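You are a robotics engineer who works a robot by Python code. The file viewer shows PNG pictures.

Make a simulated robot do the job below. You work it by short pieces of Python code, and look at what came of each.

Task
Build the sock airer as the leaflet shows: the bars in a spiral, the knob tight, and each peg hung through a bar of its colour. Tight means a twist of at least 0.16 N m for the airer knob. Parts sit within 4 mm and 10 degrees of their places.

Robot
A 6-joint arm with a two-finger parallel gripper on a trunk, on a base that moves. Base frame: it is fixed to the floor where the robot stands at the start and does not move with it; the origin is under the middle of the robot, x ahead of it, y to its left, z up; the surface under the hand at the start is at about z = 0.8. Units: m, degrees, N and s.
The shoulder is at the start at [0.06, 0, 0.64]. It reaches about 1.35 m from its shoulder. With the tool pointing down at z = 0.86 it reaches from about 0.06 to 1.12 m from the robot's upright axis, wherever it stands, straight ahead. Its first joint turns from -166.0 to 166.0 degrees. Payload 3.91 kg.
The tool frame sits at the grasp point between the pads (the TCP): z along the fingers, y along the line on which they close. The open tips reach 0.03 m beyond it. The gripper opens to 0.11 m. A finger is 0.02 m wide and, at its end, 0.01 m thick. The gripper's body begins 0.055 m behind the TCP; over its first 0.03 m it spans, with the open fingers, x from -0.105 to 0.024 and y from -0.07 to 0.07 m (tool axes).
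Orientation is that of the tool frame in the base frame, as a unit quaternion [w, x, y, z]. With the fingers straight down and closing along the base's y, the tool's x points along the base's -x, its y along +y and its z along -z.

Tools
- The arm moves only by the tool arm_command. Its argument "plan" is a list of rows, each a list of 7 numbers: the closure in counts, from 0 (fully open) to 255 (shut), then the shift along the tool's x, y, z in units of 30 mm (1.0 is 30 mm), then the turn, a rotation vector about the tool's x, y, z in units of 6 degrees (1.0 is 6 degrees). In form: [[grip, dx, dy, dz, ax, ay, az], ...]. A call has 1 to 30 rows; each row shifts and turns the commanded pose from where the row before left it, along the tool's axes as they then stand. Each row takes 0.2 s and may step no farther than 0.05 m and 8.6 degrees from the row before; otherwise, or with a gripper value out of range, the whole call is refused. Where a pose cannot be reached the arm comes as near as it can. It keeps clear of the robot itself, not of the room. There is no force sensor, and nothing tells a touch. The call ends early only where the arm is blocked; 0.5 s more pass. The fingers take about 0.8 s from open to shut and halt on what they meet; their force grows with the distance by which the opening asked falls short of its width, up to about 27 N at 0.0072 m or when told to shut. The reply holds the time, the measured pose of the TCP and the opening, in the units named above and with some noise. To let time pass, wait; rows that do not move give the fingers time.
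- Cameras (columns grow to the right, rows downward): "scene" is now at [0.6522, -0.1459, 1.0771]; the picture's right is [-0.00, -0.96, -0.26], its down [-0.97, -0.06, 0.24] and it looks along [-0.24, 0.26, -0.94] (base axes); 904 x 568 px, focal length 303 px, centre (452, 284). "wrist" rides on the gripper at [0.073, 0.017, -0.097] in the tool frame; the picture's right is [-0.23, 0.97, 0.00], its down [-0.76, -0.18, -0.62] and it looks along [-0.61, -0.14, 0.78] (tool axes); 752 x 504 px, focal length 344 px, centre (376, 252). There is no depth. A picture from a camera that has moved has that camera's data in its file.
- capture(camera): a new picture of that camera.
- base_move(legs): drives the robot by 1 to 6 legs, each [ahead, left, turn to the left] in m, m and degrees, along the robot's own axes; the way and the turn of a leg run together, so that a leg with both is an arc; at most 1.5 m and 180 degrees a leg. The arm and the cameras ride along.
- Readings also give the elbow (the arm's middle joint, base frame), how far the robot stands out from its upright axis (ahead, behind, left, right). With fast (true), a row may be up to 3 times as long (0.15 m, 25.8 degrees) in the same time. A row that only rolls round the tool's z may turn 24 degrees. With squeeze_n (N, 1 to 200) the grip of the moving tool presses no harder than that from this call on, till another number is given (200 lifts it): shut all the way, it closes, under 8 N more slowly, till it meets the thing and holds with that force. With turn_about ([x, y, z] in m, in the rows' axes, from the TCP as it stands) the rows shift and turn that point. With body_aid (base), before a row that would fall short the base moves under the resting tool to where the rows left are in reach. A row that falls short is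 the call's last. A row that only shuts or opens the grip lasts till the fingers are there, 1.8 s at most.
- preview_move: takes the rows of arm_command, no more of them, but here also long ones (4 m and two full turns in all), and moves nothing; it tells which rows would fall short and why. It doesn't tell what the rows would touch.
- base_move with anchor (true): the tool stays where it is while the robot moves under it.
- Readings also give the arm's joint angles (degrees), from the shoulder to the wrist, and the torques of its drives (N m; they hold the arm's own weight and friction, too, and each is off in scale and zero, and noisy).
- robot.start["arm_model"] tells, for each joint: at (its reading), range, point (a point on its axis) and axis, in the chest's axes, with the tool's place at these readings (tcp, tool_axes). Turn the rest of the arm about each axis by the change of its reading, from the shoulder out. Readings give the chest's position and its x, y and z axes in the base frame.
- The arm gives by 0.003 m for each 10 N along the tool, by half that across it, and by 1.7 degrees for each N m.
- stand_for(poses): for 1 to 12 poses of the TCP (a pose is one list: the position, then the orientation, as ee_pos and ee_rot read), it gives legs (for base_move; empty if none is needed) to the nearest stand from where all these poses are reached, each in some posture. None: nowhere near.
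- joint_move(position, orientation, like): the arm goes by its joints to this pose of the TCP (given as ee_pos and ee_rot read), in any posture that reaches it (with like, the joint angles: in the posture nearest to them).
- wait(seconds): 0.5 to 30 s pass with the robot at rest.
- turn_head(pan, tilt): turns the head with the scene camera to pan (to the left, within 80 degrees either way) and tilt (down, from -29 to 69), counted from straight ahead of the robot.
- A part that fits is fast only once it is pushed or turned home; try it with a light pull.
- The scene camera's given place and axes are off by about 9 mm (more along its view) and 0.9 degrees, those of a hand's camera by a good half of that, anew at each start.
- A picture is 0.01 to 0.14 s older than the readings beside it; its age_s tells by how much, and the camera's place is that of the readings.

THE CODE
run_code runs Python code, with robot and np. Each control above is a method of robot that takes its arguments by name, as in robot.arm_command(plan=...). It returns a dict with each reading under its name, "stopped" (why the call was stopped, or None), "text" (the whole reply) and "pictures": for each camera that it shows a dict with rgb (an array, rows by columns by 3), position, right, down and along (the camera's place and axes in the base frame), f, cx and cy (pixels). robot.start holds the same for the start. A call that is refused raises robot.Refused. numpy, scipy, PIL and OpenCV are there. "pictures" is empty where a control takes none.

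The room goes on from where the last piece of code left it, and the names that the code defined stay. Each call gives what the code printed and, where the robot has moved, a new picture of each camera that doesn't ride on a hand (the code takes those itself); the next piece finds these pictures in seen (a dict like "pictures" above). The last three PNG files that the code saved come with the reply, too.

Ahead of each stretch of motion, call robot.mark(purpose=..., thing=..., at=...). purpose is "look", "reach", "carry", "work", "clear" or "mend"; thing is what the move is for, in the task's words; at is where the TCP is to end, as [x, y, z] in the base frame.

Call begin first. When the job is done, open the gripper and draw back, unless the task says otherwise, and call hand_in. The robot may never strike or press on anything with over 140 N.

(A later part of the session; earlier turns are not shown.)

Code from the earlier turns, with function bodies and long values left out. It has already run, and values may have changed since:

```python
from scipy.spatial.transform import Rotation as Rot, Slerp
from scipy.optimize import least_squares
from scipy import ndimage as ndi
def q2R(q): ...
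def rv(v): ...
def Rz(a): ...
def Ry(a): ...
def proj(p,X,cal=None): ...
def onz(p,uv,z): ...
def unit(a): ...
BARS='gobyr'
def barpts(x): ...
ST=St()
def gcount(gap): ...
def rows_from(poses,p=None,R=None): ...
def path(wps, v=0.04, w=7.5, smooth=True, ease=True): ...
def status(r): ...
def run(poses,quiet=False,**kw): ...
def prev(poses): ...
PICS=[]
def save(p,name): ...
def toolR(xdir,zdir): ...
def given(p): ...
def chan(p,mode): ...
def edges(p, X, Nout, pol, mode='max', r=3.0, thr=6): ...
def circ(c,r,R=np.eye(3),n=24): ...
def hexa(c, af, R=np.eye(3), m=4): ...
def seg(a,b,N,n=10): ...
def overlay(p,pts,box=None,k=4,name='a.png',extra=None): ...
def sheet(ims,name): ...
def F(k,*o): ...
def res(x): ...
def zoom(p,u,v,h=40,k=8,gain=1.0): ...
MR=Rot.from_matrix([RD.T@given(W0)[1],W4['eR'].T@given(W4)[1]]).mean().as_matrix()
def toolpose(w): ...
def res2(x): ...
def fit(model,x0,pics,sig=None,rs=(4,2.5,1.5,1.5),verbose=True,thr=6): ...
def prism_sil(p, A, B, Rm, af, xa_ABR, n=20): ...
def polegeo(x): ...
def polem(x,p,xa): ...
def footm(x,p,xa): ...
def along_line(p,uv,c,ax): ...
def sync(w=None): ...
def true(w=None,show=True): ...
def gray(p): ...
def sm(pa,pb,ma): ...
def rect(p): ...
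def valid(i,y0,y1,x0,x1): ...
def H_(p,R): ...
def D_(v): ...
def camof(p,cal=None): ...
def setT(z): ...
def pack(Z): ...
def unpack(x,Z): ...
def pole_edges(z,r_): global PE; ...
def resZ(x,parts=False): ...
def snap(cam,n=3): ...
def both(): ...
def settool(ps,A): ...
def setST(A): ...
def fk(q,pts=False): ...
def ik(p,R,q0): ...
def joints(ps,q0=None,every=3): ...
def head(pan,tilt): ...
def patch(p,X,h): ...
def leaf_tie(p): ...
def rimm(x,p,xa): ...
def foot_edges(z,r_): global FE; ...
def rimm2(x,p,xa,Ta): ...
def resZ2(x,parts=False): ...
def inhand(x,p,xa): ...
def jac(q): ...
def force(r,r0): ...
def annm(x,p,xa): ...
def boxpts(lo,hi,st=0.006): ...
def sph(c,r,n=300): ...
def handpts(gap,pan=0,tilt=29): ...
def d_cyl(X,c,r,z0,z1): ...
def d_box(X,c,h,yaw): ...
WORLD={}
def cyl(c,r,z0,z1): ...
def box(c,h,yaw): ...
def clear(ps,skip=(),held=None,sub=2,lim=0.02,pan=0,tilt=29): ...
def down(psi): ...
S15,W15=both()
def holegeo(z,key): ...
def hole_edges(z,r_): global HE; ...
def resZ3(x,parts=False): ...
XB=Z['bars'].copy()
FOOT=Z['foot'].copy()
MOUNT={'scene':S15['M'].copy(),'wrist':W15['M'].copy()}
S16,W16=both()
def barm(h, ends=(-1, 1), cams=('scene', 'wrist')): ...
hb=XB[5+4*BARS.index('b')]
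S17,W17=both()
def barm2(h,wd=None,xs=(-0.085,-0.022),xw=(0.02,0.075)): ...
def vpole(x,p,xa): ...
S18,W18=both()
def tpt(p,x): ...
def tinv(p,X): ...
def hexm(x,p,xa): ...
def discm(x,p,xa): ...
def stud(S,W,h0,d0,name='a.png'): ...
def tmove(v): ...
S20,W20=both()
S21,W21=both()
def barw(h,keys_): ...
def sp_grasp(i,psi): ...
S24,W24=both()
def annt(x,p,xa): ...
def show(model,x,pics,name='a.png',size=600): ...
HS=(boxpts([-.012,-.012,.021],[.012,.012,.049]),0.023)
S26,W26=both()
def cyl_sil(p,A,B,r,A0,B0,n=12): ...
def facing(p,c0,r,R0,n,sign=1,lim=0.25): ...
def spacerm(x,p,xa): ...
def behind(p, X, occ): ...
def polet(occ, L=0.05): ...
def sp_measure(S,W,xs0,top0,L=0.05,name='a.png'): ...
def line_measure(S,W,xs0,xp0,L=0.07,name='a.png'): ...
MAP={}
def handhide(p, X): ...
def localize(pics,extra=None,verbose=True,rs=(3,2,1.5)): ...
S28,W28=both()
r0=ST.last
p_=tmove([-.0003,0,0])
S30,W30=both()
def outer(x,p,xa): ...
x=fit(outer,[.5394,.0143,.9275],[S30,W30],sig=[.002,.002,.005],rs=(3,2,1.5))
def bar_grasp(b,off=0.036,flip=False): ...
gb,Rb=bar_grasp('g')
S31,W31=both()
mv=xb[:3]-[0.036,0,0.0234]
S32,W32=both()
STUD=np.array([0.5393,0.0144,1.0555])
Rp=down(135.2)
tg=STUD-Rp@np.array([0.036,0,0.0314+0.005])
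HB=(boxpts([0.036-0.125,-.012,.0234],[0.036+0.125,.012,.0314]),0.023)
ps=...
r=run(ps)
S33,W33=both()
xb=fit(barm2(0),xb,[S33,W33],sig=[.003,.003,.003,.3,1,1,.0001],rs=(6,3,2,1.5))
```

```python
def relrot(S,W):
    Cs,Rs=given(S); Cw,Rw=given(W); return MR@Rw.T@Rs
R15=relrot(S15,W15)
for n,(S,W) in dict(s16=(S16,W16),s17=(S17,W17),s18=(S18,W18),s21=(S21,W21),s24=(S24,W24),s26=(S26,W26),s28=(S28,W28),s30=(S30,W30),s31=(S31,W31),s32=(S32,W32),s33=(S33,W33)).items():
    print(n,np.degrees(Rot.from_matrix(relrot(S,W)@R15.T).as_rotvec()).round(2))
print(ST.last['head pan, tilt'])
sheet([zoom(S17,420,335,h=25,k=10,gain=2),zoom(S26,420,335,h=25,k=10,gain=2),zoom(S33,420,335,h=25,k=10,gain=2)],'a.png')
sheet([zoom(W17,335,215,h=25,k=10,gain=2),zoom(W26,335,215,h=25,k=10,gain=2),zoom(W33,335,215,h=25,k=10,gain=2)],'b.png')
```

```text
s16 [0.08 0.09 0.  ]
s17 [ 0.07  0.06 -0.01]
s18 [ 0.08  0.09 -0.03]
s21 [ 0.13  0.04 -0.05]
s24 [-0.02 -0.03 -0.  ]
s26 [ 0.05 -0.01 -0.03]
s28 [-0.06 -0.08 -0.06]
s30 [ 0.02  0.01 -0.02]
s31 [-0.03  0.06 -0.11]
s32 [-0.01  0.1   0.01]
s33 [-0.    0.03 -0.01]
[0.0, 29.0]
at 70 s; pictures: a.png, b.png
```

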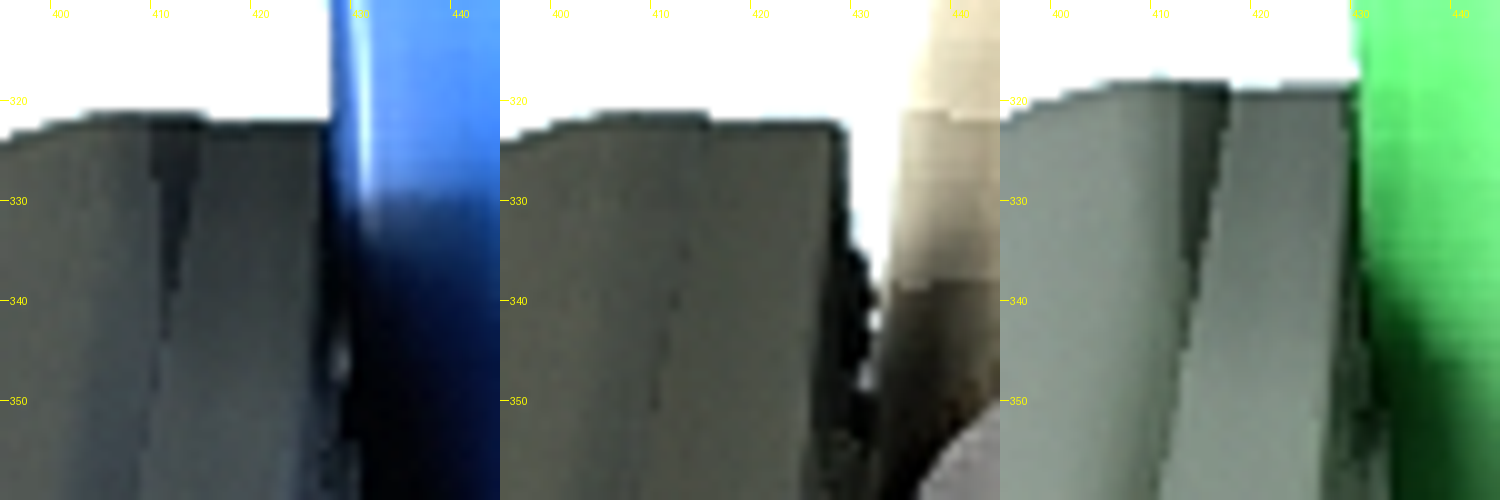

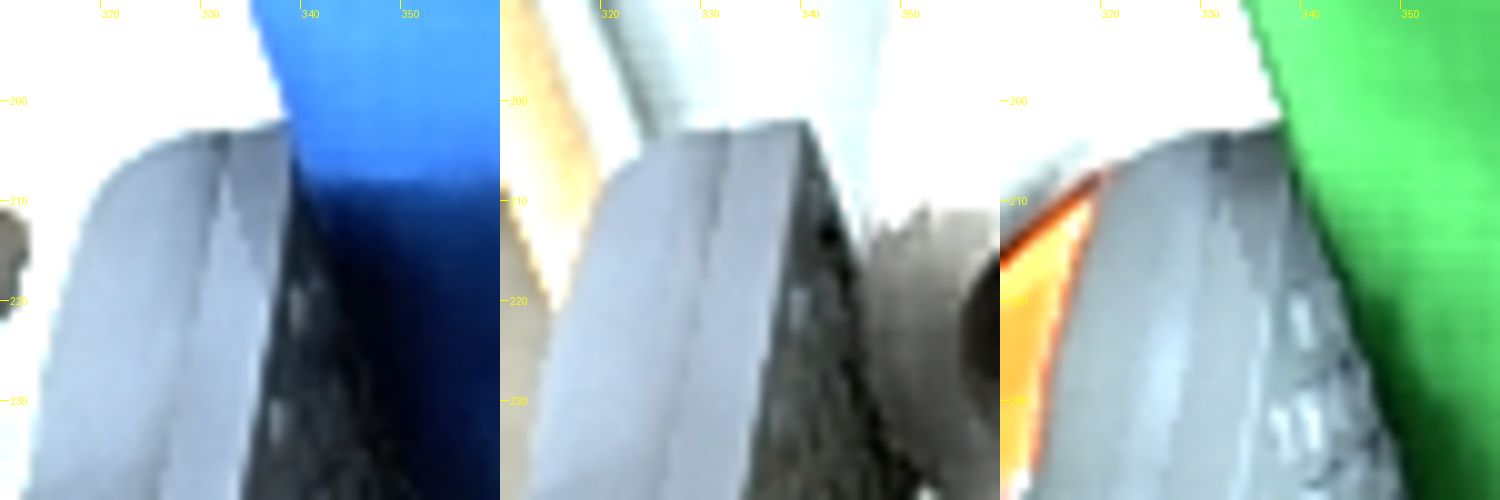

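```python
M15=MOUNT['scene'].copy()
# outline points of the fingers in the tool frame, learnt from a picture with a clean background
def back(p,uv,xplane):
    M=M15; d=M[:3,:3]@np.array([(uv[0]-p['cx'])/p['f'],(uv[1]-p['cy'])/p['f'],1]); return M[:3,3]+d*(xplane-M[0,3])/d[0]
def scan(p,u,v,du,dv,r=6):
    s=np.arange(-r,r+.01,.25); im=chan(p,'mean'); pr=0
    for t in (-1,0,1): pr=pr+ndi.map_coordinates(im,[v+s*dv+t*du-.5,u+s*du+t*dv-.5],order=1)
    g=np.abs(ndi.gaussian_filter1d(pr,2.,order=1)); k=g[2:-2].argmax()+2; o=.5*(g[k-1]-g[k+1])/(g[k-1]-2*g[k]+g[k+1]); t=s[k]+o*.25
    return np.array([u+t*du,v+t*dv]),g[k]
FP=[]
for sg,pts in ((1,[(372,321,0,1),(378,321,0,1),(388,322,0,1),(342,350,1,0),(333,370,1,0),(324,390,1,0),(262,455,1,0),(247,480,1,0)]),(-1,[(572,321,0,1),(580,320,0,1),(588,320,0,1),(625,350,1,0),(638,370,1,0),(651,390,1,0),(735,455,1,0),(755,480,1,0)])):
    for (u_,v_,du,dv) in pts:
        uv,g=scan(S24,u_,v_,du,dv,9); X=back(S24,uv,-0.0095 if dv else -0.006); X[1]-=sg*S24['gap']/2
        uv2,_=scan(S24,uv[0]+(3 if dv else 0),uv[1]+(3 if du else 0),du,dv,4); X2=back(S24,uv2,-0.0095 if dv else -0.006); X2[1]-=sg*S24['gap']/2
        FP.append((sg,X,(X2-X)/np.linalg.norm(X2-X),np.array([0,sg,0.]) if du else np.array([0,0,1.])))
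def fingshift(p,d0=(0,0),verbose=True):
    q=dict(rgb=p['rgb'],f=p['f'],cx=p['cx'],cy=p['cy'],cam='scene',ch_mean=chan(p,'mean')); x=np.r_[d0,0.]
    T=np.array([f[2] for f in FP]); N=np.array([f[3] for f in FP]); sg=np.array([f[0] for f in FP])
    def pts(x): return np.array([f[1] for f in FP])+np.outer(sg,[0,1,0])*(p['gap']/2+x[2])
    def setq(x): q['T']=M15.copy(); q['T'][:2,3]+=x[:2]
    for r_ in (5,2.5,1.5):
        setq(x); m,n,ok,g=edges(q,(pts(x),T),N,0,'mean',r_,3)
        def f(z): setq(z); return np.r_[((proj(q,pts(z))-m)*n).sum(1)[ok]/.3,(z-np.r_[d0,0])/[.002,.002,.0004]]
        s=least_squares(f,x,loss='cauchy',x_scale=.001); x=s.x
    if verbose: print('cam shift mm',(x*1000).round(2),'n',ok.sum(),'mad',np.median(np.abs(s.fun)).round(2)*.3,'psi',round(np.degrees(np.arctan2(p['eR'][1,0],p['eR'][0,0]))))
    return x
for p in (S15,S16,S17,S20,S24,S26,S30,S31,S32,S33): fingshift(p)
```

```text
cam shift mm [ 0.04 -0.02  0.32] n 16 mad 0.105 psi 75
cam shift mm [0.06 0.01 0.23] n 15 mad 0.12299999999999998 psi 75
cam shift mm [-0.01 -0.01 -0.36] n 12 mad 0.11699999999999999 psi 75
cam shift mm [-0.01 -0.01 -0.35] n 12 mad 0.111 psi 75
cam shift mm [ 0.   -0.01 -0.01] n 16 mad 0.021 psi 75
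cam shift mm [-0.01 -0.01 -0.25] n 12 mad 0.11399999999999999 psi 75
cam shift mm [-0.01 -0.03  0.03] n 16 mad 0.039 psi 75
cam shift mm [-0.   -0.01  0.05] n 16 mad 0.045 psi 75
cam shift mm [ 0.04 -0.    0.03] n 16 mad 0.12 psi 75
cam shift mm [0.89 0.36 0.18] n 9 mad 0.129 psi 135
at 70 s; pictures: none, as the robot has not moved
```

```python
x=fingshift(S33,(0.0009,0.0007))
print([scan(S33,u_,v_,du,dv,6)[0].round(1)-scan(S17,u_-2,v_+3,du,dv,6)[0].round(1) for (u_,v_,du,dv) in ((412,319,0,1),(423,319,0,1),(376,355,1,0),(370,385,1,0),(305,480,1,0),(548,318,0,1),(598,360,1,0),(610,385,1,0),(700,470,1,0))])
sheet([zoom(S17,560,345,h=40,k=8,gain=1.5),zoom(S33,560,345,h=40,k=8,gain=1.5)],'a.png')
```

```text
cam shift mm [ 0.93  0.71 -0.2 ] n 11 mad 0.159 psi 135
[array([ 2. , -3.2]), array([ 2. , -3.5]), array([ 2.8, -3. ]), array([ 4., -3.]), array([-4., -3.]), array([ 2. , -2.9]), array([ 4.8, -3. ]), array([ 4.4, -3. ]), array([-0.4, -3. ])]
at 70 s; pictures: a.png
```

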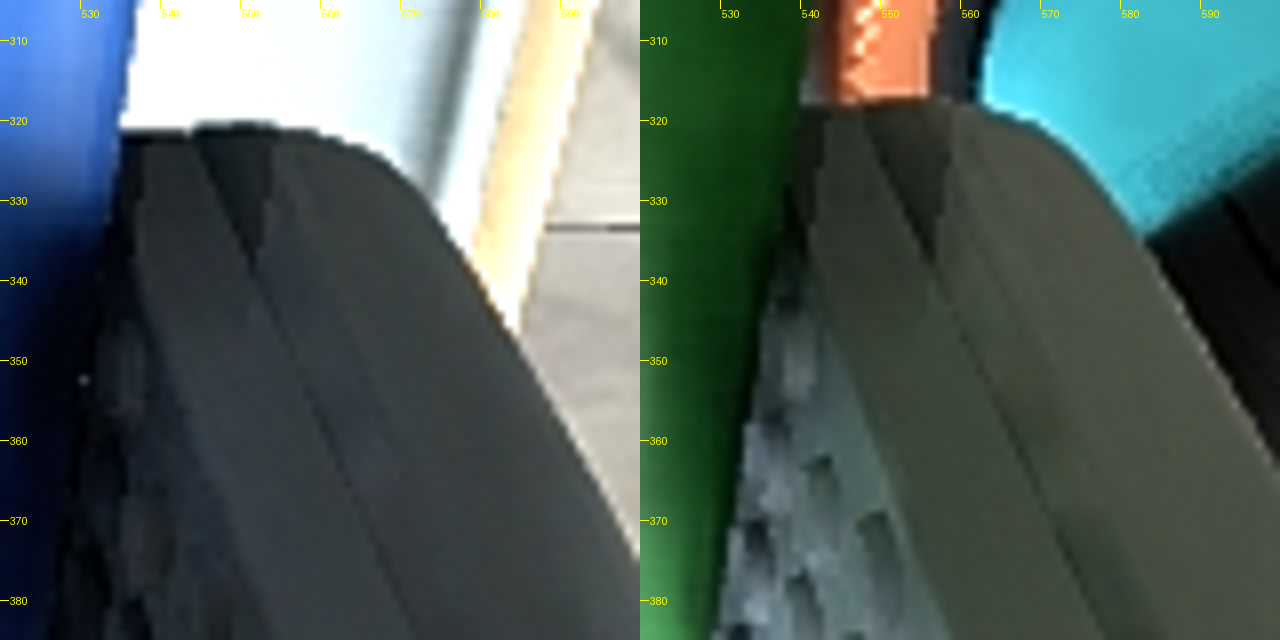

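```python
DELTA=0.00124*unit(155)
def sceneM(R):
    M=M15.copy(); M[:3,3]+=R.T@DELTA-down(75).T@DELTA; return M
def snap(cam,n=3):
    rs=[robot.capture(camera=cam) for i in range(n)]
    ps=[q['pictures'][cam] for q in rs]; ims=[q['rgb'].astype(float) for q in ps]
    ims=[a for a in ims if (np.abs(a-ims[-1]).max(2)>40).sum()<40]
    p=dict(ps[-1]); p['rgb']=np.mean(ims,0).round().astype(np.uint8)
    p['cam']=cam; p['ee']=np.array(ST.last['ee_pos']); p['eR']=q2R(ST.last['ee_rot']); p['cp']=ST.p.copy(); p['cR']=ST.R.copy()
    p['tool']=H_(p['ee'],p['eR']); p['M']=sceneM(p['eR']) if cam=='scene' else MOUNT[cam].copy(); p['T']=p['tool']@p['M']; p['gap']=ST.last['finger_gap']
    p['id']=len(PICS); PICS.append(p); return p
S33['M']=sceneM(S33['eR']); print(S33['M'][:3,3]-M15[:3,3])
A=localize([S33,W33])
xb=fit(barm2(0),[0.036,0,0.0225,0,0,0.2,.0121],[S33,W33],sig=[.003,.003,.003,.3,1,1,.0001],rs=(6,3,2,1.5))
off=tinv(S33,STUD)-xb[:3]; print('stud - hole',off*1000, proj(W33,STUD))
print('seen',(tinv(W33,onz(W33,(350.0,134.3),STUD[2]))-xb[:3])*1000)
bw=np.degrees(np.arctan2(*(A[:3,:3]@rv(xb[3:6])[:,0])[[1,0]])); print('bar yaw',bw)
xblue=fit(barw(hb,{'wrist':(-1,),'scene':(-1,1)}),[.5394,.0143,0.8995,75,0],[S33,W33],sig=[.002,.002,.003,2,1],rs=(5,3,2,1.5))
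```

```text
[0.001  0.0008 0.    ]
loc mm [ 0.44 -0.97  1.18] deg [-0.17 -0.21  0.02] sd [0.29 0.19 0.2 ] mad px 0.2 [('s', 'yC', 18), ('s', 'yL', 16), ('s', 'yR', 16), ('s', 'rC', 18), ('s', 'rL', 16), ('s', 'rR', 16), ('s', 's1', 16), ('s', 's2', 16), ('s', 's3', 16), ('s', 'rim', 20), ('w', 'oR', 16), ('w', 'yR', 6), ('w', 'rim', 25)]
  x [0.03609, 0.00035, 0.0227, -1.0562, -0.02272, 0.21677, 0.0121] 
  sd [4e-05, 2e-05, 4e-05, 0.38522, 0.07722, 0.02216, 3e-05] 
  n,mad [(58, 0.19), (67, 0.2)]
stud - hole [-0.9514 -0.9401 12.022 ] [351.1595 136.0805]
seen [-0.1512 -1.2027 12.0216]
bar yaw 135.207088101316
  x [0.53989, 0.01512, 0.89823, 74.88023, 0.28876] 
  sd [6e-05, 0.00014, 0.00013, 0.03642, 0.10757] 
  n,mad [(100, 0.5), (68, 0.32)]
at 70 s; pictures: none, as the robot has not moved
```

```python
r0=ST.last
mv=np.array([-.0007,-.0011,.0130])
r=run([(tmove(mv*[1,1,.25]),ST.R,255),(tmove(mv*[1,1,.7]),ST.R,255),(tmove(mv),ST.R,255)]); force(r,r0)
S34,W34=both(); h,d=stud(S34,W34,xb[:3],xb[:3]+[0,0,-.001])
```

```text
t 70.8 pos [ 0.5651 -0.0115  1.0779] err mm [ 0.5  0.7 -1. ] err deg [0.09 0.21 0.24] gap 0.0226 stop None
   q [1.3, -8.7, 0.0, 98.0, 0.0, 90.7, 43.2] tau [-0.23, -7.33, -0.26, -14.0, -0.05, -0.36, 0.1]
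   push N [ 0.1 -0.3  0.8] dtau [ 0.17 -0.56 -0.38 -0.07 -0.04  0.  ]
  x [0.03647, 0.00116, 0.02238, 0.00307] 
  sd [5e-05, 4e-05, 4e-05, 2e-05] 
  n,mad [(24, 0.1), (16, 0.21)]
hole [0.0361 0.0003 0.0227] stud-hole mm [ 0.33  0.88 -0.32]
at 71 s; pictures: scene, a.png
```

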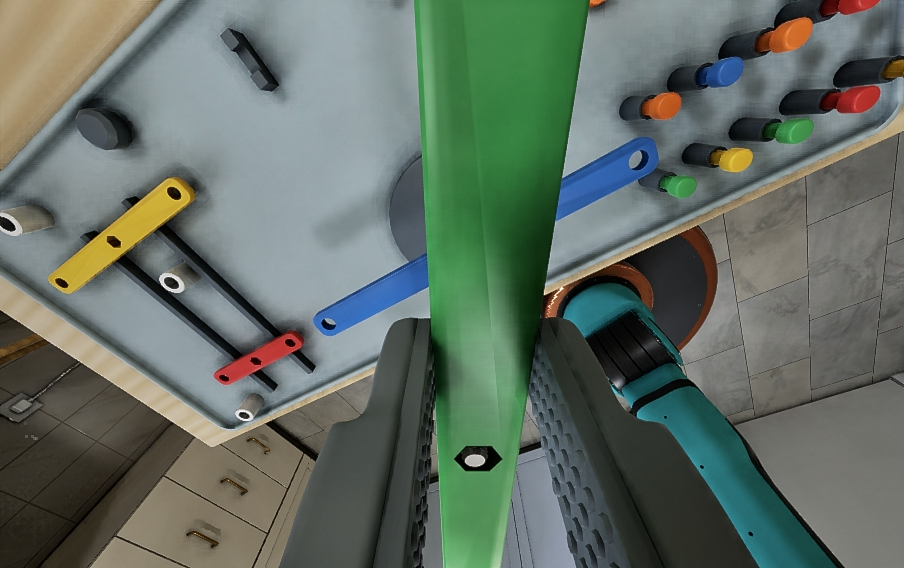

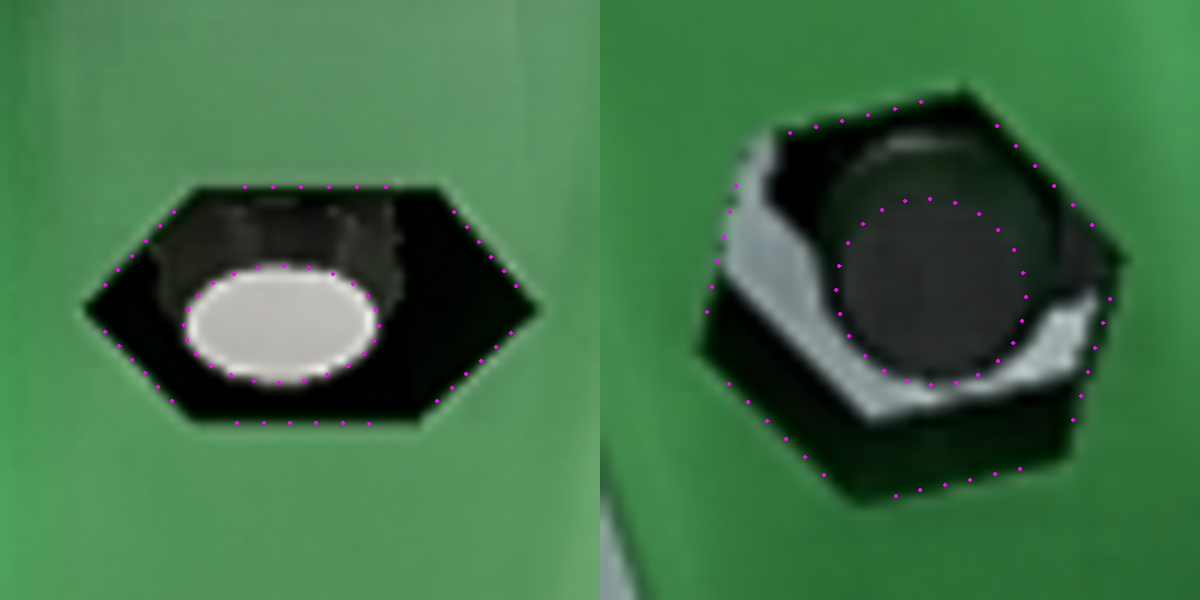

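```python
r=run([(tmove([.0003,.0007,.0022]),ST.R,255)]); force(r,r0)
S35,W35=both(); h,d=stud(S35,W35,h,h+[0,0,-.0025])
```

```text
t 71.3 pos [ 0.5656 -0.0114  1.0768] err mm [0.8 0.1 0.1] err deg [0.09 0.21 0.24] gap 0.0226 stop None
   q [1.3, -8.7, 0.0, 98.3, 0.0, 90.5, 43.3] tau [-0.7, -8.12, -0.34, -13.8, 0.15, -0.15, 0.19]
   push N [-1.   0.6  0.9] dtau [-0.3  -1.35 -0.18  0.13  0.17  0.09]
  x [0.03629, 0.00051, 0.02027, 0.00302] 
  sd [5e-05, 4e-05, 4e-05, 3e-05] 
  n,mad [(24, 0.13), (17, 0.19)]
hole [0.0361 0.0003 0.0227] stud-hole mm [ 0.14  0.24 -2.41]
at 71 s; pictures: scene, a.png
```

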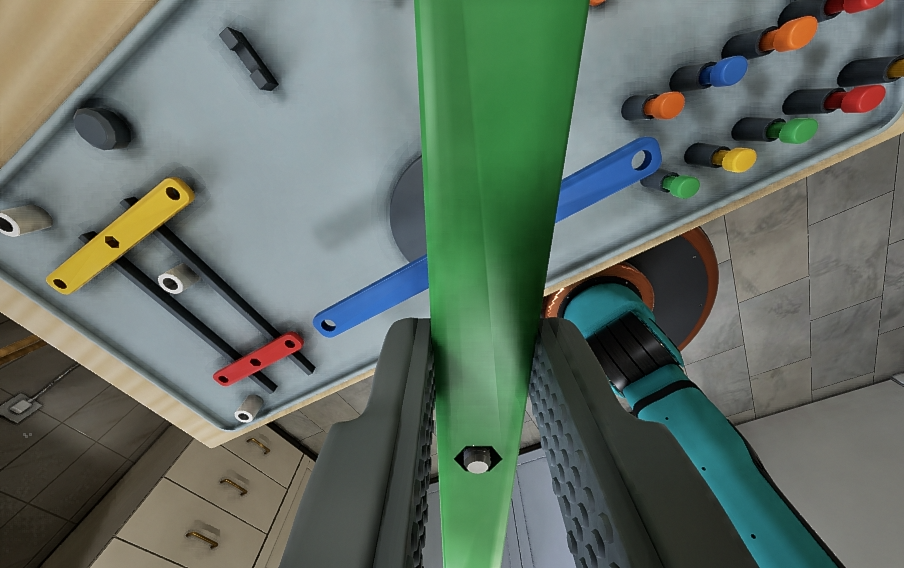

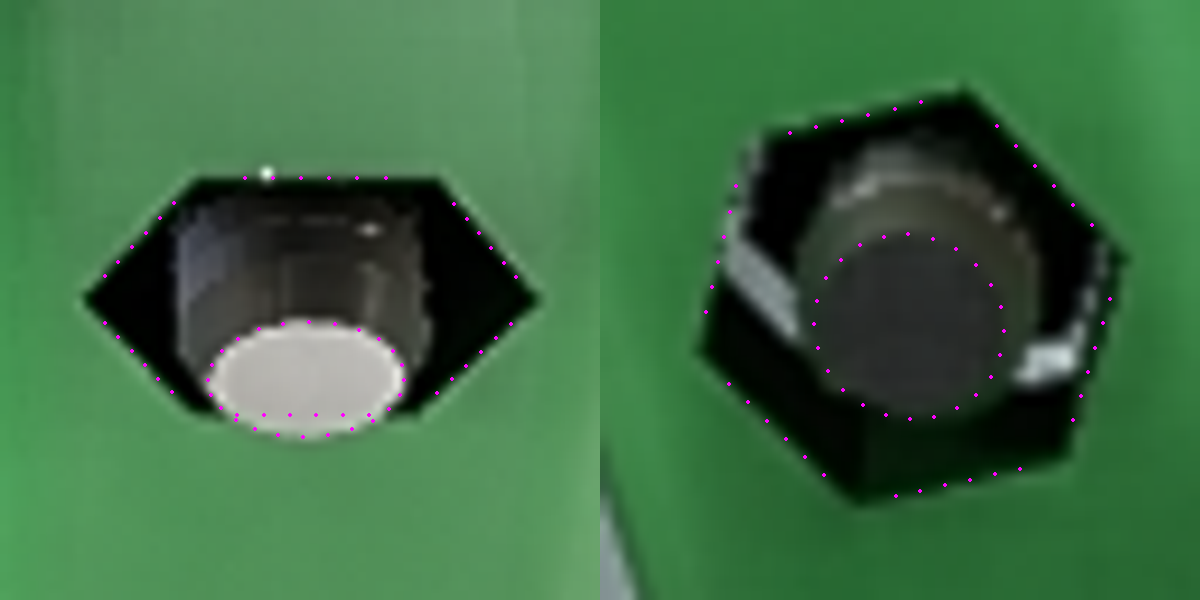

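```python
def bar_on(h,d,travel_to=-0.078):
    r0=ST.last; c=(d-h)*[.6,.6,0]
    r=run([(tmove(c+[0,0,z_]),ST.R,255) for z_ in (.0015,.003,.0045)]); f=force(r,r0)
    S,W=both(); h2,d2=stud(S,W,h,d*[0,0,1]+h*[1,1,0]+[0,0,-.0045])
    ok=(h2[2]-d2[2])>0.0058 and abs(h2[2]-h[2])<0.0005
    print('on',ok); return ok,h2,d2
ok,h,d=bar_on(h,d)
if ok:
    r0=ST.last
    r=run(path([(ST.p+[0,0,-(d[2]+0.078)],ST.R,255,0.014)])); f=force(r,r0)
    S36,W36=both(); save(W36,'b.png')
    if abs(f[2])<5:
        robot.mark(purpose='clear',thing='green bar',at=list(ST.p+[0,0,0.03]))
        r=run([(ST.p,ST.R,gcount(0.04))]); S37,W37=both(); save(W37,'c.png')
```

```text
t 72.4 pos [ 0.5652 -0.0095  1.072 ] err mm [ 0.3  1.9 -0.2] err deg [0.09 0.21 0.24] gap 0.0226 stop None
   q [1.2, -8.7, 0.0, 98.9, 0.0, 89.9, 43.3] tau [-0.21, -8.27, 0.1, -13.26, -0.03, -0.31, 0.08]
   push N [ 0.4 -0.9 -0.6] dtau [ 0.49 -0.15  0.54 -0.18 -0.16 -0.11]
  x [0.03585, 0.00015, 0.01521, 0.00302] 
  sd [5e-05, 4e-05, 3e-05, 3e-05] 
  n,mad [(24, 0.13), (20, 0.2)]
hole [0.0362 0.0003 0.0227] stud-hole mm [-0.32 -0.12 -7.49]
on True
t 74.7 pos [ 0.5648 -0.011   0.9789] err mm [-0.1  0.4 -0.1] err deg [0.09 0.21 0.24] gap 0.0226 stop None
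   q [1.3, -8.7, 0.0, 108.5, 0.0, 80.3, 43.3] tau [0.27, -7.97, -0.25, -14.05, 0.01, -0.02, 0.13]
   push N [-0.8 -0.1  1. ] dtau [ 0.48  0.3  -0.79  0.04  0.29  0.05]
t 75.4 pos [ 0.5655 -0.0113  0.9777] err mm [ 0.6  0.1 -1.3] err deg [0.09 0.21 0.24] gap 0.0396 stop None
   q [1.3, -8.7, 0.0, 108.5, 0.0, 80.3, 43.3] tau [-0.8, -7.72, 0.02, -13.55, -0.13, -0.03, 0.05]
at 75 s; pictures: scene, a.png, b.png, c.png
```

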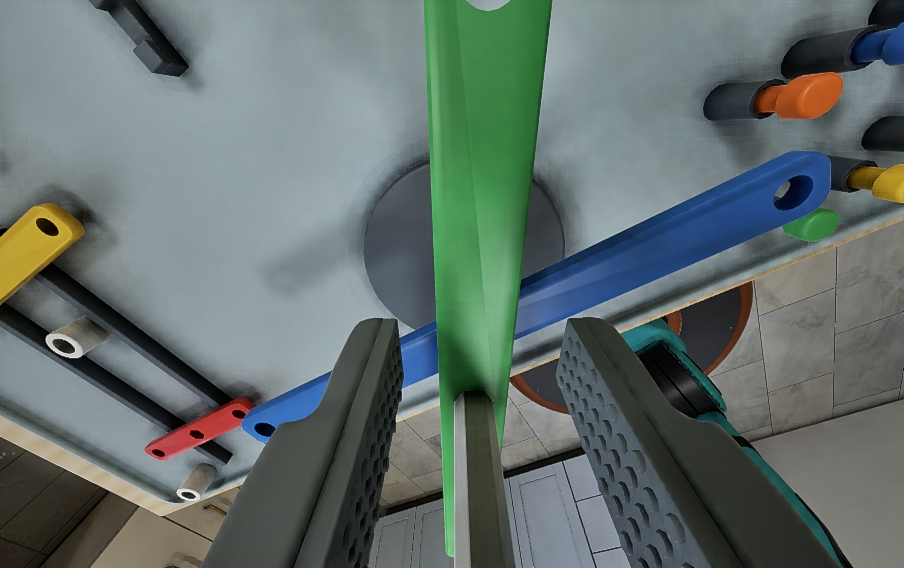

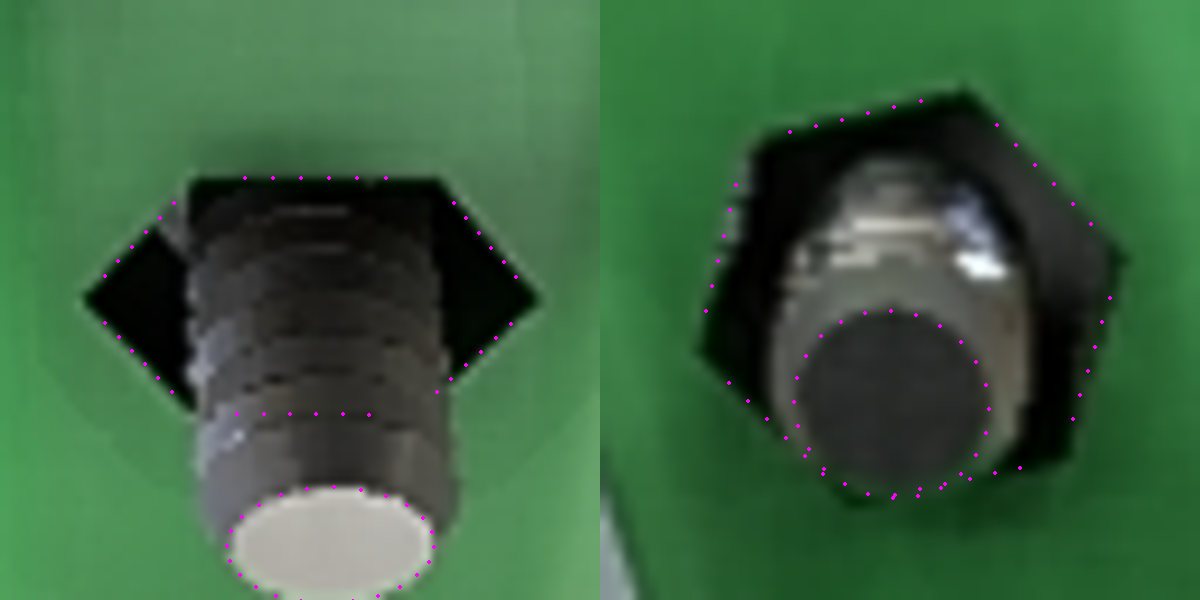

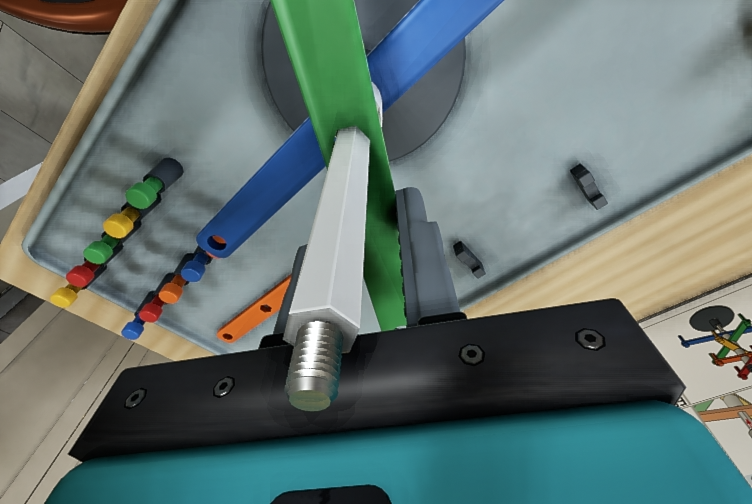

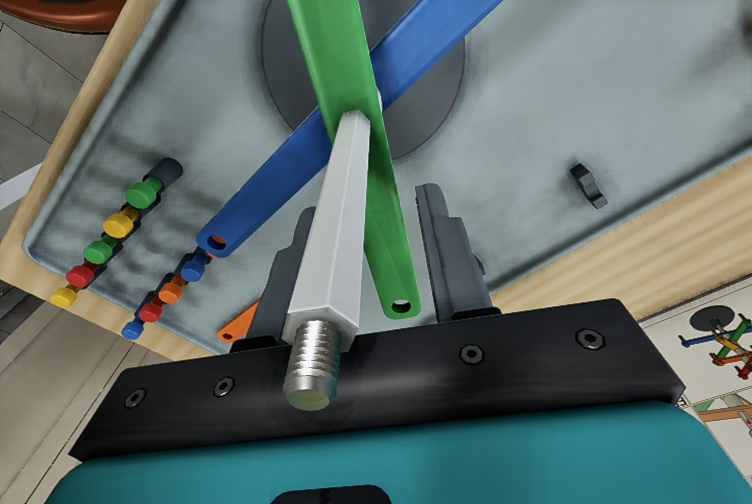

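```python
A=localize([S37,W37]); hg=XB[5]
xgreen=fit(barw(hg,{'wrist':(-1,)}),[.5394,.0143,0.9355,135,0],[S37,W37],sig=[.002,.002,.005,2,1],rs=(5,3,2,1.5))
WORLD['barg']=box([FOOT[0],FOOT[1],0.9315],[.125,.012,.004],135)
print('ST err',(A[:3,3]-ST.p)*1000)
ST.p=ST.p+[0.0004,0.0005,-0.0003]; ST.R=rv([.05,.15,.1])@ST.R
g,Rs=sp_grasp(2,135)
ps=path([(tmove([-.006,0,-.03]),ST.R,ST.g,0.02),(tmove([-.005,.09,-.04]),Rs,ST.g),(g+[-.02,-.03,0.07],Rs,gcount(.04)),(g+[0,0,0.02],Rs,gcount(.04),0.02)])
clear(ps,lim=0.02)
robot.mark(purpose='reach',thing='spacer',at=list(g))
r=run(ps)
S38,W38=both()
xs=fit(annt,[0,0,0.041],[S38,W38],sig=[.004]*3,rs=(8,4,2,1.5)); show(annt,xs,[S38,W38],size=400)
```

```text
loc mm [ 0.88 -0.71 -0.6 ] deg [ 0.01 -0.29  0.06] sd [0.17 0.14 0.18] mad px 0.17 [('s', 'yR', 16), ('s', 'rC', 18), ('s', 'rL', 16), ('s', 'rR', 9), ('s', 's2', 16), ('s', 's3', 5), ('s', 'rim', 25), ('w', 'rim', 36)]
  x [0.53968, 0.01374, 0.9351, 135.29213, 0.12949] 
  sd [0.00015, 0.00015, 0.00011, 0.01394, 0.10037] 
  n,mad [(78, 0.14), (80, 0.16)]
ST err [-0.5113  0.1815 -0.6799]
clear 14 rows {('fing', 'barg'): (0.0189, 0), ('body', 'pole'): (0.0064, 0), ('wcam', 'pole'): (0.0146, 0), ('fing', 's2'): (0.0132, 13)}
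t 79.3 pos [0.7076 0.2693 0.8745] err mm [-1.1 -0.1 -0.6] err deg [-0.13 -0.32  0.08] gap 0.0396 stop None
   q [-22.8, 11.5, 0.0, 97.0, -0.3, 71.2, 67.7] tau [0.06, -21.43, -0.28, -13.22, -0.02, -0.36, 0.14]
  x [-0.00098, 5e-05, 0.04062] 
  sd [4e-05, 3e-05, 6e-05] 
  n,mad [(46, 0.45), (56, 0.26)]
at 79 s; pictures: scene, a.png
```

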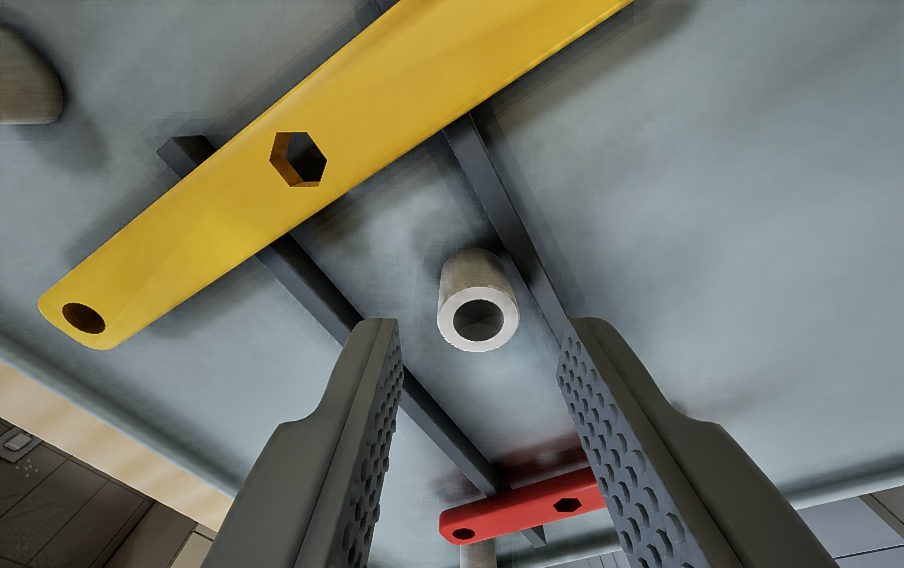

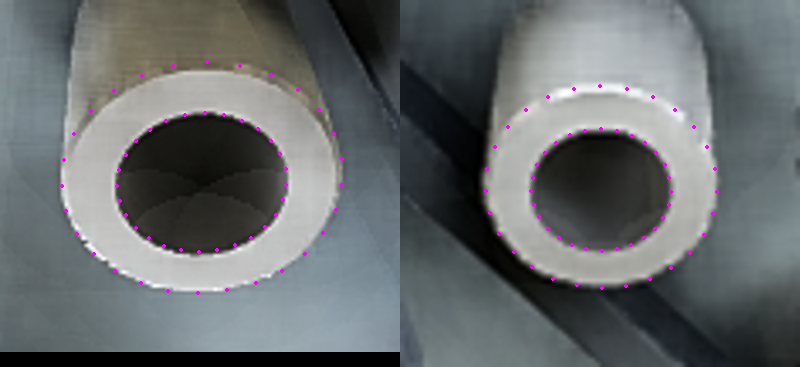

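```python
def pole_off(S,W,xs0,zrel,name='a.png'):
    A=localize([S,W],verbose=False)
    xs=fit(spacerm,xs0,[S,W],sig=[.002]*3+[1,1],rs=(4,2,1.5),thr=3,verbose=False)
    bot=xs[:3]+rv([xs[3],xs[4],0])@[0,0,.028]; occ=[(bot[0],bot[1],.012,xs[2],bot[2])]
    top=tinv(S,STUD-[0,0,.012]); up=A[:3,:3].T@[0,0,-1]; psi=np.degrees(np.arctan2(A[1,0],A[0,0]))
    m0=polet(occ,zrel); m=lambda x,p,xa:[e for e in m0(x,p,xa) if np.abs(e[1][0]@[0,0,1])>.9]
    xp=fit(m,np.r_[top,-np.degrees(up[1]),np.degrees(up[0]),(psi-75+30)%60-30],[S,W],sig=[.002,.002,.0001,.25,.25,.5],rs=(4,2,1.5,1.2),thr=3)
    print('spacer',xs.round(4),'\n by map',((top-bot)*1000).round(2),'by outline',((xp[:3]-bot)*1000).round(2))
    show(lambda x,p,xa:spacerm(xs,p,xs)+m(xp,p,xp),xp,[S,W],name,size=700)
    return xs,top-bot,xp[:3]-bot
def take_spacer(xs,key,psi):
    r=run(path([(tmove(xs-[0,0,0.021]),ST.R,ST.g,0.01)]),quiet=True)
    r=run([(ST.p,ST.R,255)]); MAP.pop(key,None); WORLD.pop(key,None)
    tg=STUD+[0,0,0.049+0.005]; Rp=down(psi); sl=Slerp([0,1],Rot.from_matrix([ST.R,Rp]))
    ps=path([(ST.p+[0,0,0.03],ST.R,255,0.02),(np.r_[ST.p[:2]*.5+tg[:2]*.5,1.09],sl(.55).as_matrix(),255),(np.r_[ST.p[:2]*.15+tg[:2]*.85,tg[2]+.018],sl(.92).as_matrix(),255),(tg+[0,0,.012],Rp,255,0.02),(tg,Rp,255,0.01)])
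    clear(ps,held=HS,lim=0.02); return run(ps)
robot.mark(purpose='carry',thing='spacer',at=list(STUD+[0,0,-0.048]))
r=take_spacer(xs,'s2',75)
S39,W39=both(); xs,o1,o2=pole_off(S39,W39,np.array([0,0,.021,0,0]),0.07)
```

```text
t 80.8 pos [0.7085 0.269  0.8552] err mm [-0.9  0.2 -0.3] err deg [-0.24 -0.27  0.08] gap 0.0214 stop None
   q [-22.6, 12.0, 0.0, 98.3, -0.3, 69.4, 67.6] tau [-0.47, -22.21, -0.2, -13.45, -0.12, -0.13, 0.15]
clear 16 rows {('held', 'tray'): (0.0049, 0), ('held', 'pole'): (0.004, 15)}
t 85.1 pos [0.5404 0.0146 1.1075] err mm [ 1.1  0.2 -2. ] err deg [0.   0.   0.14] gap 0.0214 stop None
   q [-1.8, -10.8, 0.0, 96.8, 0.1, 93.8, 106.5] tau [-0.52, -5.84, -0.02, -12.94, -0.02, -0.16, 0.19]
  x [0.00024, 0.00087, 0.06505, 0.19745, -0.23006, 0.66167] 
  sd [0.00021, 6e-05, 0.0001, 0.08658, 0.2203, 0.4867] 
  n,mad [(38, 0.19), (34, 0.14)]
spacer [ 0.001   0.0001  0.0207 -0.4592  0.7688] 
 by map [-0.15 -0.81 16.33] by outline [-1.17  0.54 16.33]
at 85 s; pictures: scene, a.png
```

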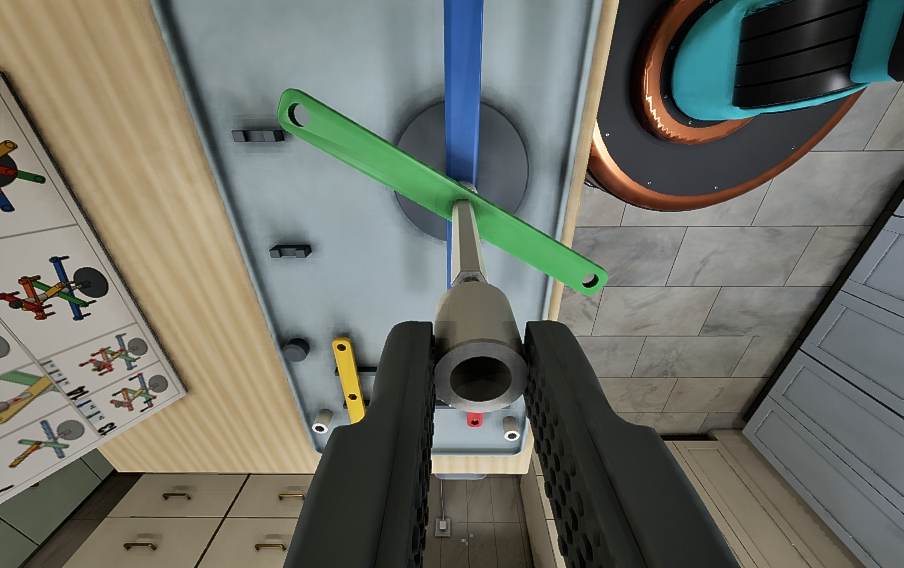

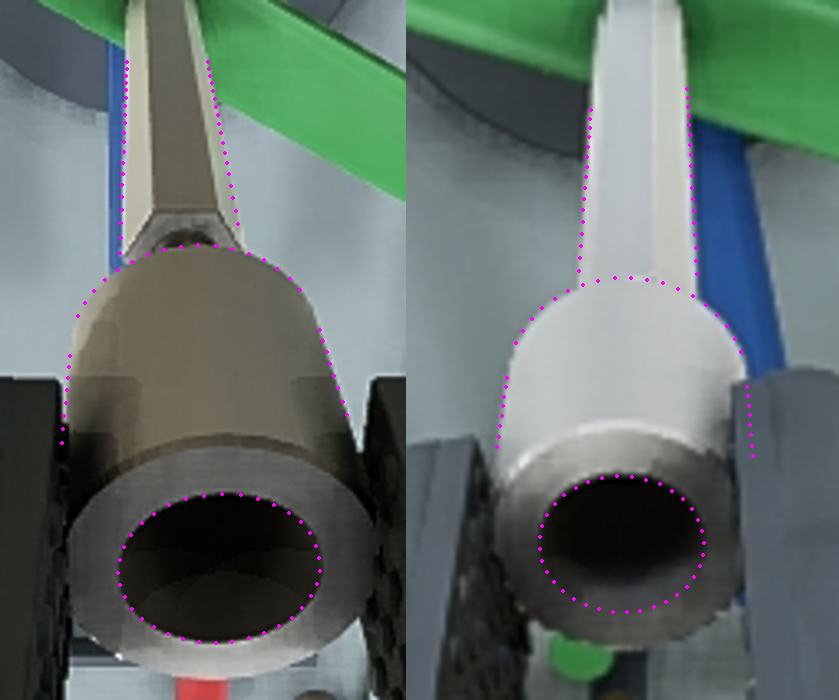

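```python
def addbar(b,x,h):
    R=Rz(x[3])@Ry(x[4])
    for e,s_ in (('L',1),('R',-1)): MAP['on'+b+e]=(*circ(x[:3]+R[:,0]*h*s_,0.0058,R,n=20),1,'sat')
addbar('b',np.r_[.5397,.0141,.8992,74.9,0.3],hb); addbar('g',xgreen,hg)
localize([S39,W39]); xs,o1,o2=pole_off(S39,W39,xs,0.07)
uv,g_=scan(S39,470,271.5,0,1,3); print(uv,'near edge x',(tinv(S39,onz(S39,uv,STUD[2]-.012))+[.0056,0,0]-xs[:3]-rv([xs[3],xs[4],0])@[0,0,.028])*1000)
```

```text
loc mm [-1.34  0.7  -0.5 ] deg [ 0.47  0.12 -0.34] sd [0.18 0.28 0.14] mad px 0.29 [('s', 'rim', 45), ('s', 'ongL', 20), ('s', 'ongR', 20), ('w', 'oC', 18), ('w', 'oL', 16), ('w', 'oR', 16), ('w', 'rim', 23), ('w', 'ongL', 6), ('w', 'ongR', 20)]
  x [0.00015, 0.00087, 0.06451, 0.20782, -0.12742, 0.51502] 
  sd [0.00021, 6e-05, 0.0001, 0.09206, 0.22146, 0.49082] 
  n,mad [(37, 0.22), (33, 0.14)]
spacer [ 0.001   0.0001  0.0207 -0.4666  0.7826] 
 by map [-0.66 -1.51 15.8 ] by outline [-1.26  0.54 15.8 ]
[470.     271.9354] near edge x [-1.6641  0.432  15.7707]
at 85 s; pictures: a.png
```

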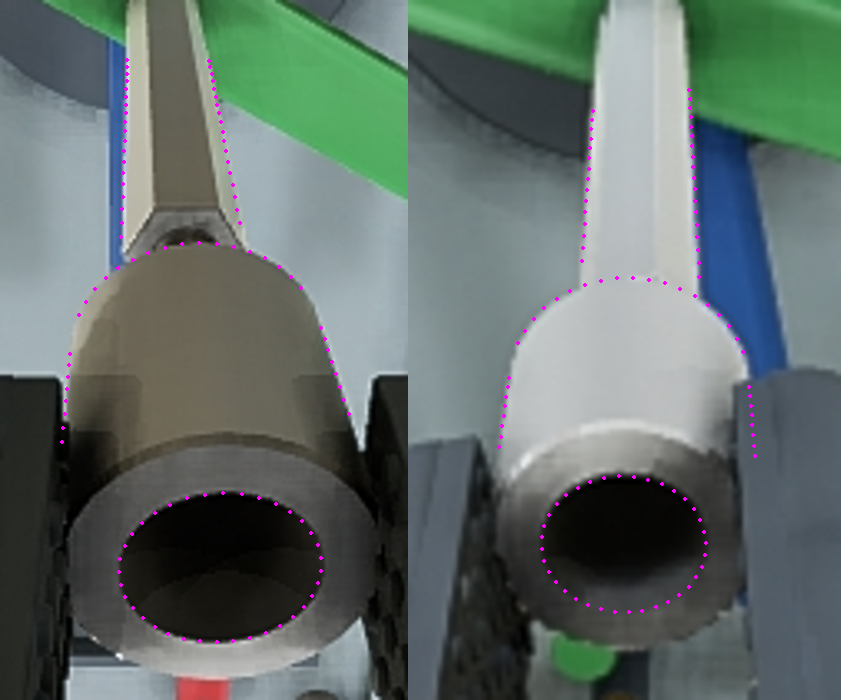

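```python
for k in [k for k in MAP if k.startswith('on')]: MAP.pop(k)
r0=ST.last
mv=np.array([-.0010,.0004,.0138])
r=run([(tmove(mv*[1,1,.25]),ST.R,255),(tmove(mv*[1,1,.7]),ST.R,255),(tmove(mv),ST.R,255)]); force(r,r0)
S40,W40=both(); xs,o1,o2=pole_off(S40,W40,xs,0.07)
```

```text
t 86.3 pos [0.5379 0.0132 1.0955] err mm [-1.5 -0.1 -0.2] err deg [0.   0.   0.14] gap 0.0214 stop None
   q [-1.6, -11.0, 0.0, 98.5, 0.1, 92.4, 106.4] tau [0.14, -6.39, -0.07, -13.86, -0.11, -0.22, 0.07]
   push N [ 0.3 -0.7  1.6] dtau [ 0.66 -0.55 -0.92 -0.09 -0.06 -0.12]
  x [0.00655, 0.00204, 0.05121, 0.03659, 0.44875, -11.19784] 
  sd [0.0005, 0.0001, 0.0001, 0.12451, 0.60351, 0.8242] 
  n,mad [(12, 0.08), (34, 0.11)]
spacer [ 0.001   0.0001  0.0207 -0.4508  0.7274] 
 by map [1.71 0.69 2.5 ] by outline [5.16 1.71 2.5 ]
at 86 s; pictures: scene, a.png
```

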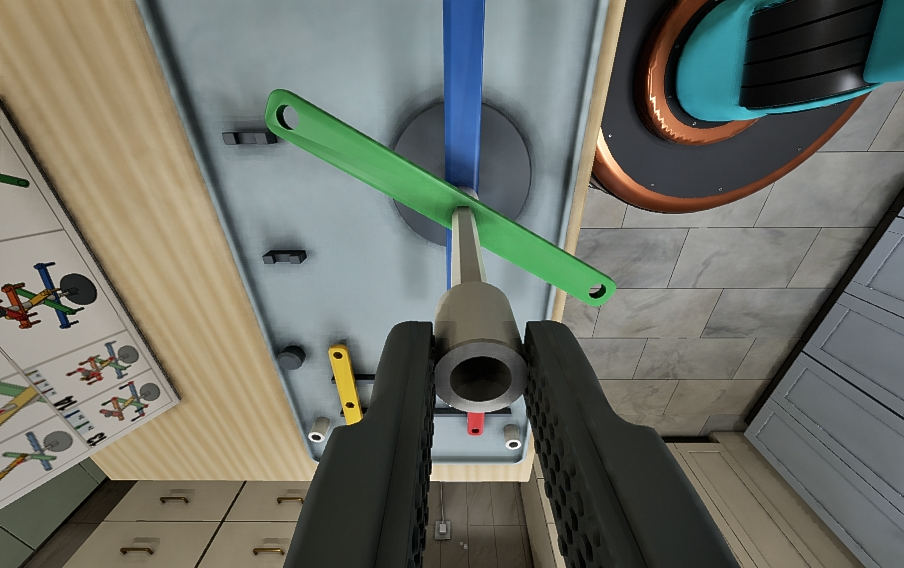

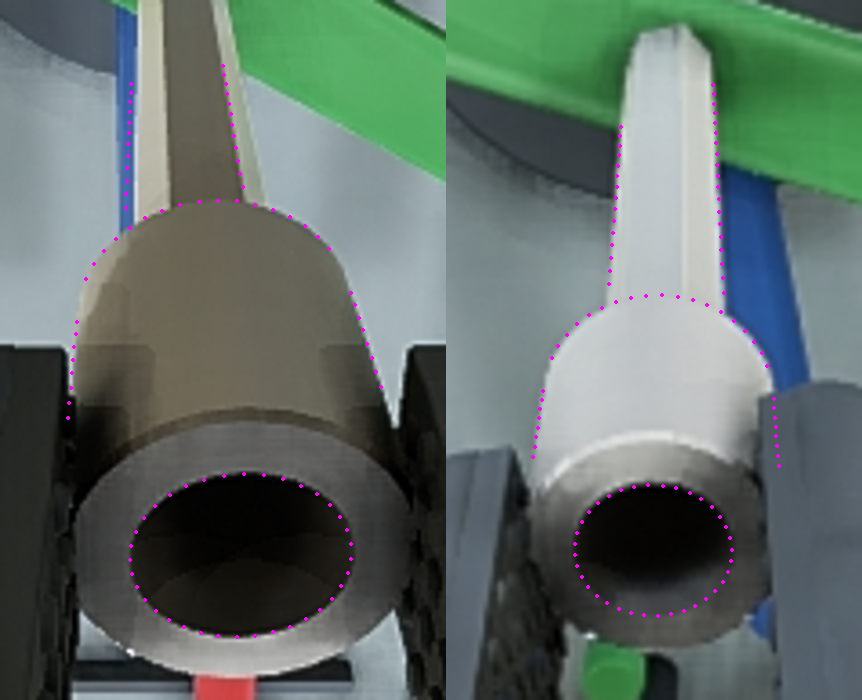

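```python
def chan(p,mode):
    key='ch_'+mode
    if key not in p:
        a=p['rgb'].astype(np.float32)
        if mode=='max': c=a.max(2)
        elif mode=='min': c=a.min(2)
        elif mode=='sat': c=a.max(2)-a.min(2)
        elif mode=='red': c=a[...,0]
        else: c=a.mean(2)
        p[key]=c
    return p[key]
def score(model,x,pics,r=0.8,cap=25):
    sc=0
    for p in pics:
        for X,T,N,pol,mode in model(x,p,x):
            m,n,ok,g=edges(p,(X,T),N,pol,mode,r,2); dd=np.linalg.norm(m-proj(p,X),axis=1); sc+=(np.sqrt(np.clip(g,0,cap))*np.exp(-dd**2/0.3))[ok].sum()
    return sc
def pole_off(S,W,xs0,zrel,name='a.png'):
    A=localize([S,W],verbose=False)
    xs=fit(spacerm,xs0,[S,W],sig=[.002]*3+[1,1],rs=(4,2,1.5),thr=3,verbose=False)
    bot=xs[:3]+rv([xs[3],xs[4],0])@[0,0,.028]; occ=[(bot[0],bot[1],.012,xs[2],bot[2])]
    top=tinv(S,STUD-[0,0,.012]); up=S['eR'].T@[0,0,-1]; psi=np.degrees(np.arctan2(A[1,0],A[0,0]))
    m0=polet(occ,zrel); m=lambda x,p,xa:[(*e[:4],'red') for e in m0(x,p,xa) if np.abs(e[1][0]@[0,0,1])>.9]
    C=[]
    for dy in (-.0015,-.00075,0,.00075,.0015):
        x0=np.r_[bot[0],bot[1]+dy,top[2],-np.degrees(up[1]),np.degrees(up[0]),(psi-75+30)%60-30]
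        xp=fit(m,x0,[S,W],sig=[.003,.002,.0001,.25,.25,.5],rs=(2.5,1.5,1.2),thr=3,verbose=False); C.append((score(m,xp,[S,W])-5*((xp[5]-x0[5])/1.5)**2,xp))
    print([(round(a),((b[:2]-bot[:2])*1000).round(2).tolist()) for a,b in C]); xp=max(C,key=lambda c:c[0])[1]
    print('spacer',xs.round(4),'\n by map',((top-bot)*1000).round(2),'by outline',((xp[:3]-bot)*1000).round(2),xp[3:].round(2))
    show(lambda x,p,xa:spacerm(xs,p,xs)+m(xp,p,xp),xp,[S,W],name,size=700)
    return xs,top-bot,xp[:3]-bot
xs,o1,o2=pole_off(S40,W40,xs,0.07)
_=pole_off(S39,W39,xs,0.07,'b.png')
```

```text
[(6, [0.02, -1.46]), (232, [-0.09, 0.6]), (232, [-0.09, 0.6]), (232, [-0.09, 0.6]), (232, [-0.09, 0.6])]
spacer [ 0.001   0.0001  0.0207 -0.4504  0.7262] 
 by map [1.71 0.69 2.5 ] by outline [-0.09  0.6   2.5 ] [ 0.2  -0.05  0.64]
[(44, [6.33, -1.18]), (287, [-1.31, 0.54]), (287, [-1.3, 0.54]), (287, [-1.31, 0.54]), (287, [-1.3, 0.54])]
spacer [ 0.001   0.0001  0.0207 -0.4663  0.7817] 
 by map [-0.15 -0.81 16.34] by outline [-1.3   0.54 16.34] [ 0.2  -0.08  0.68]
at 86 s; pictures: a.png, b.png
```

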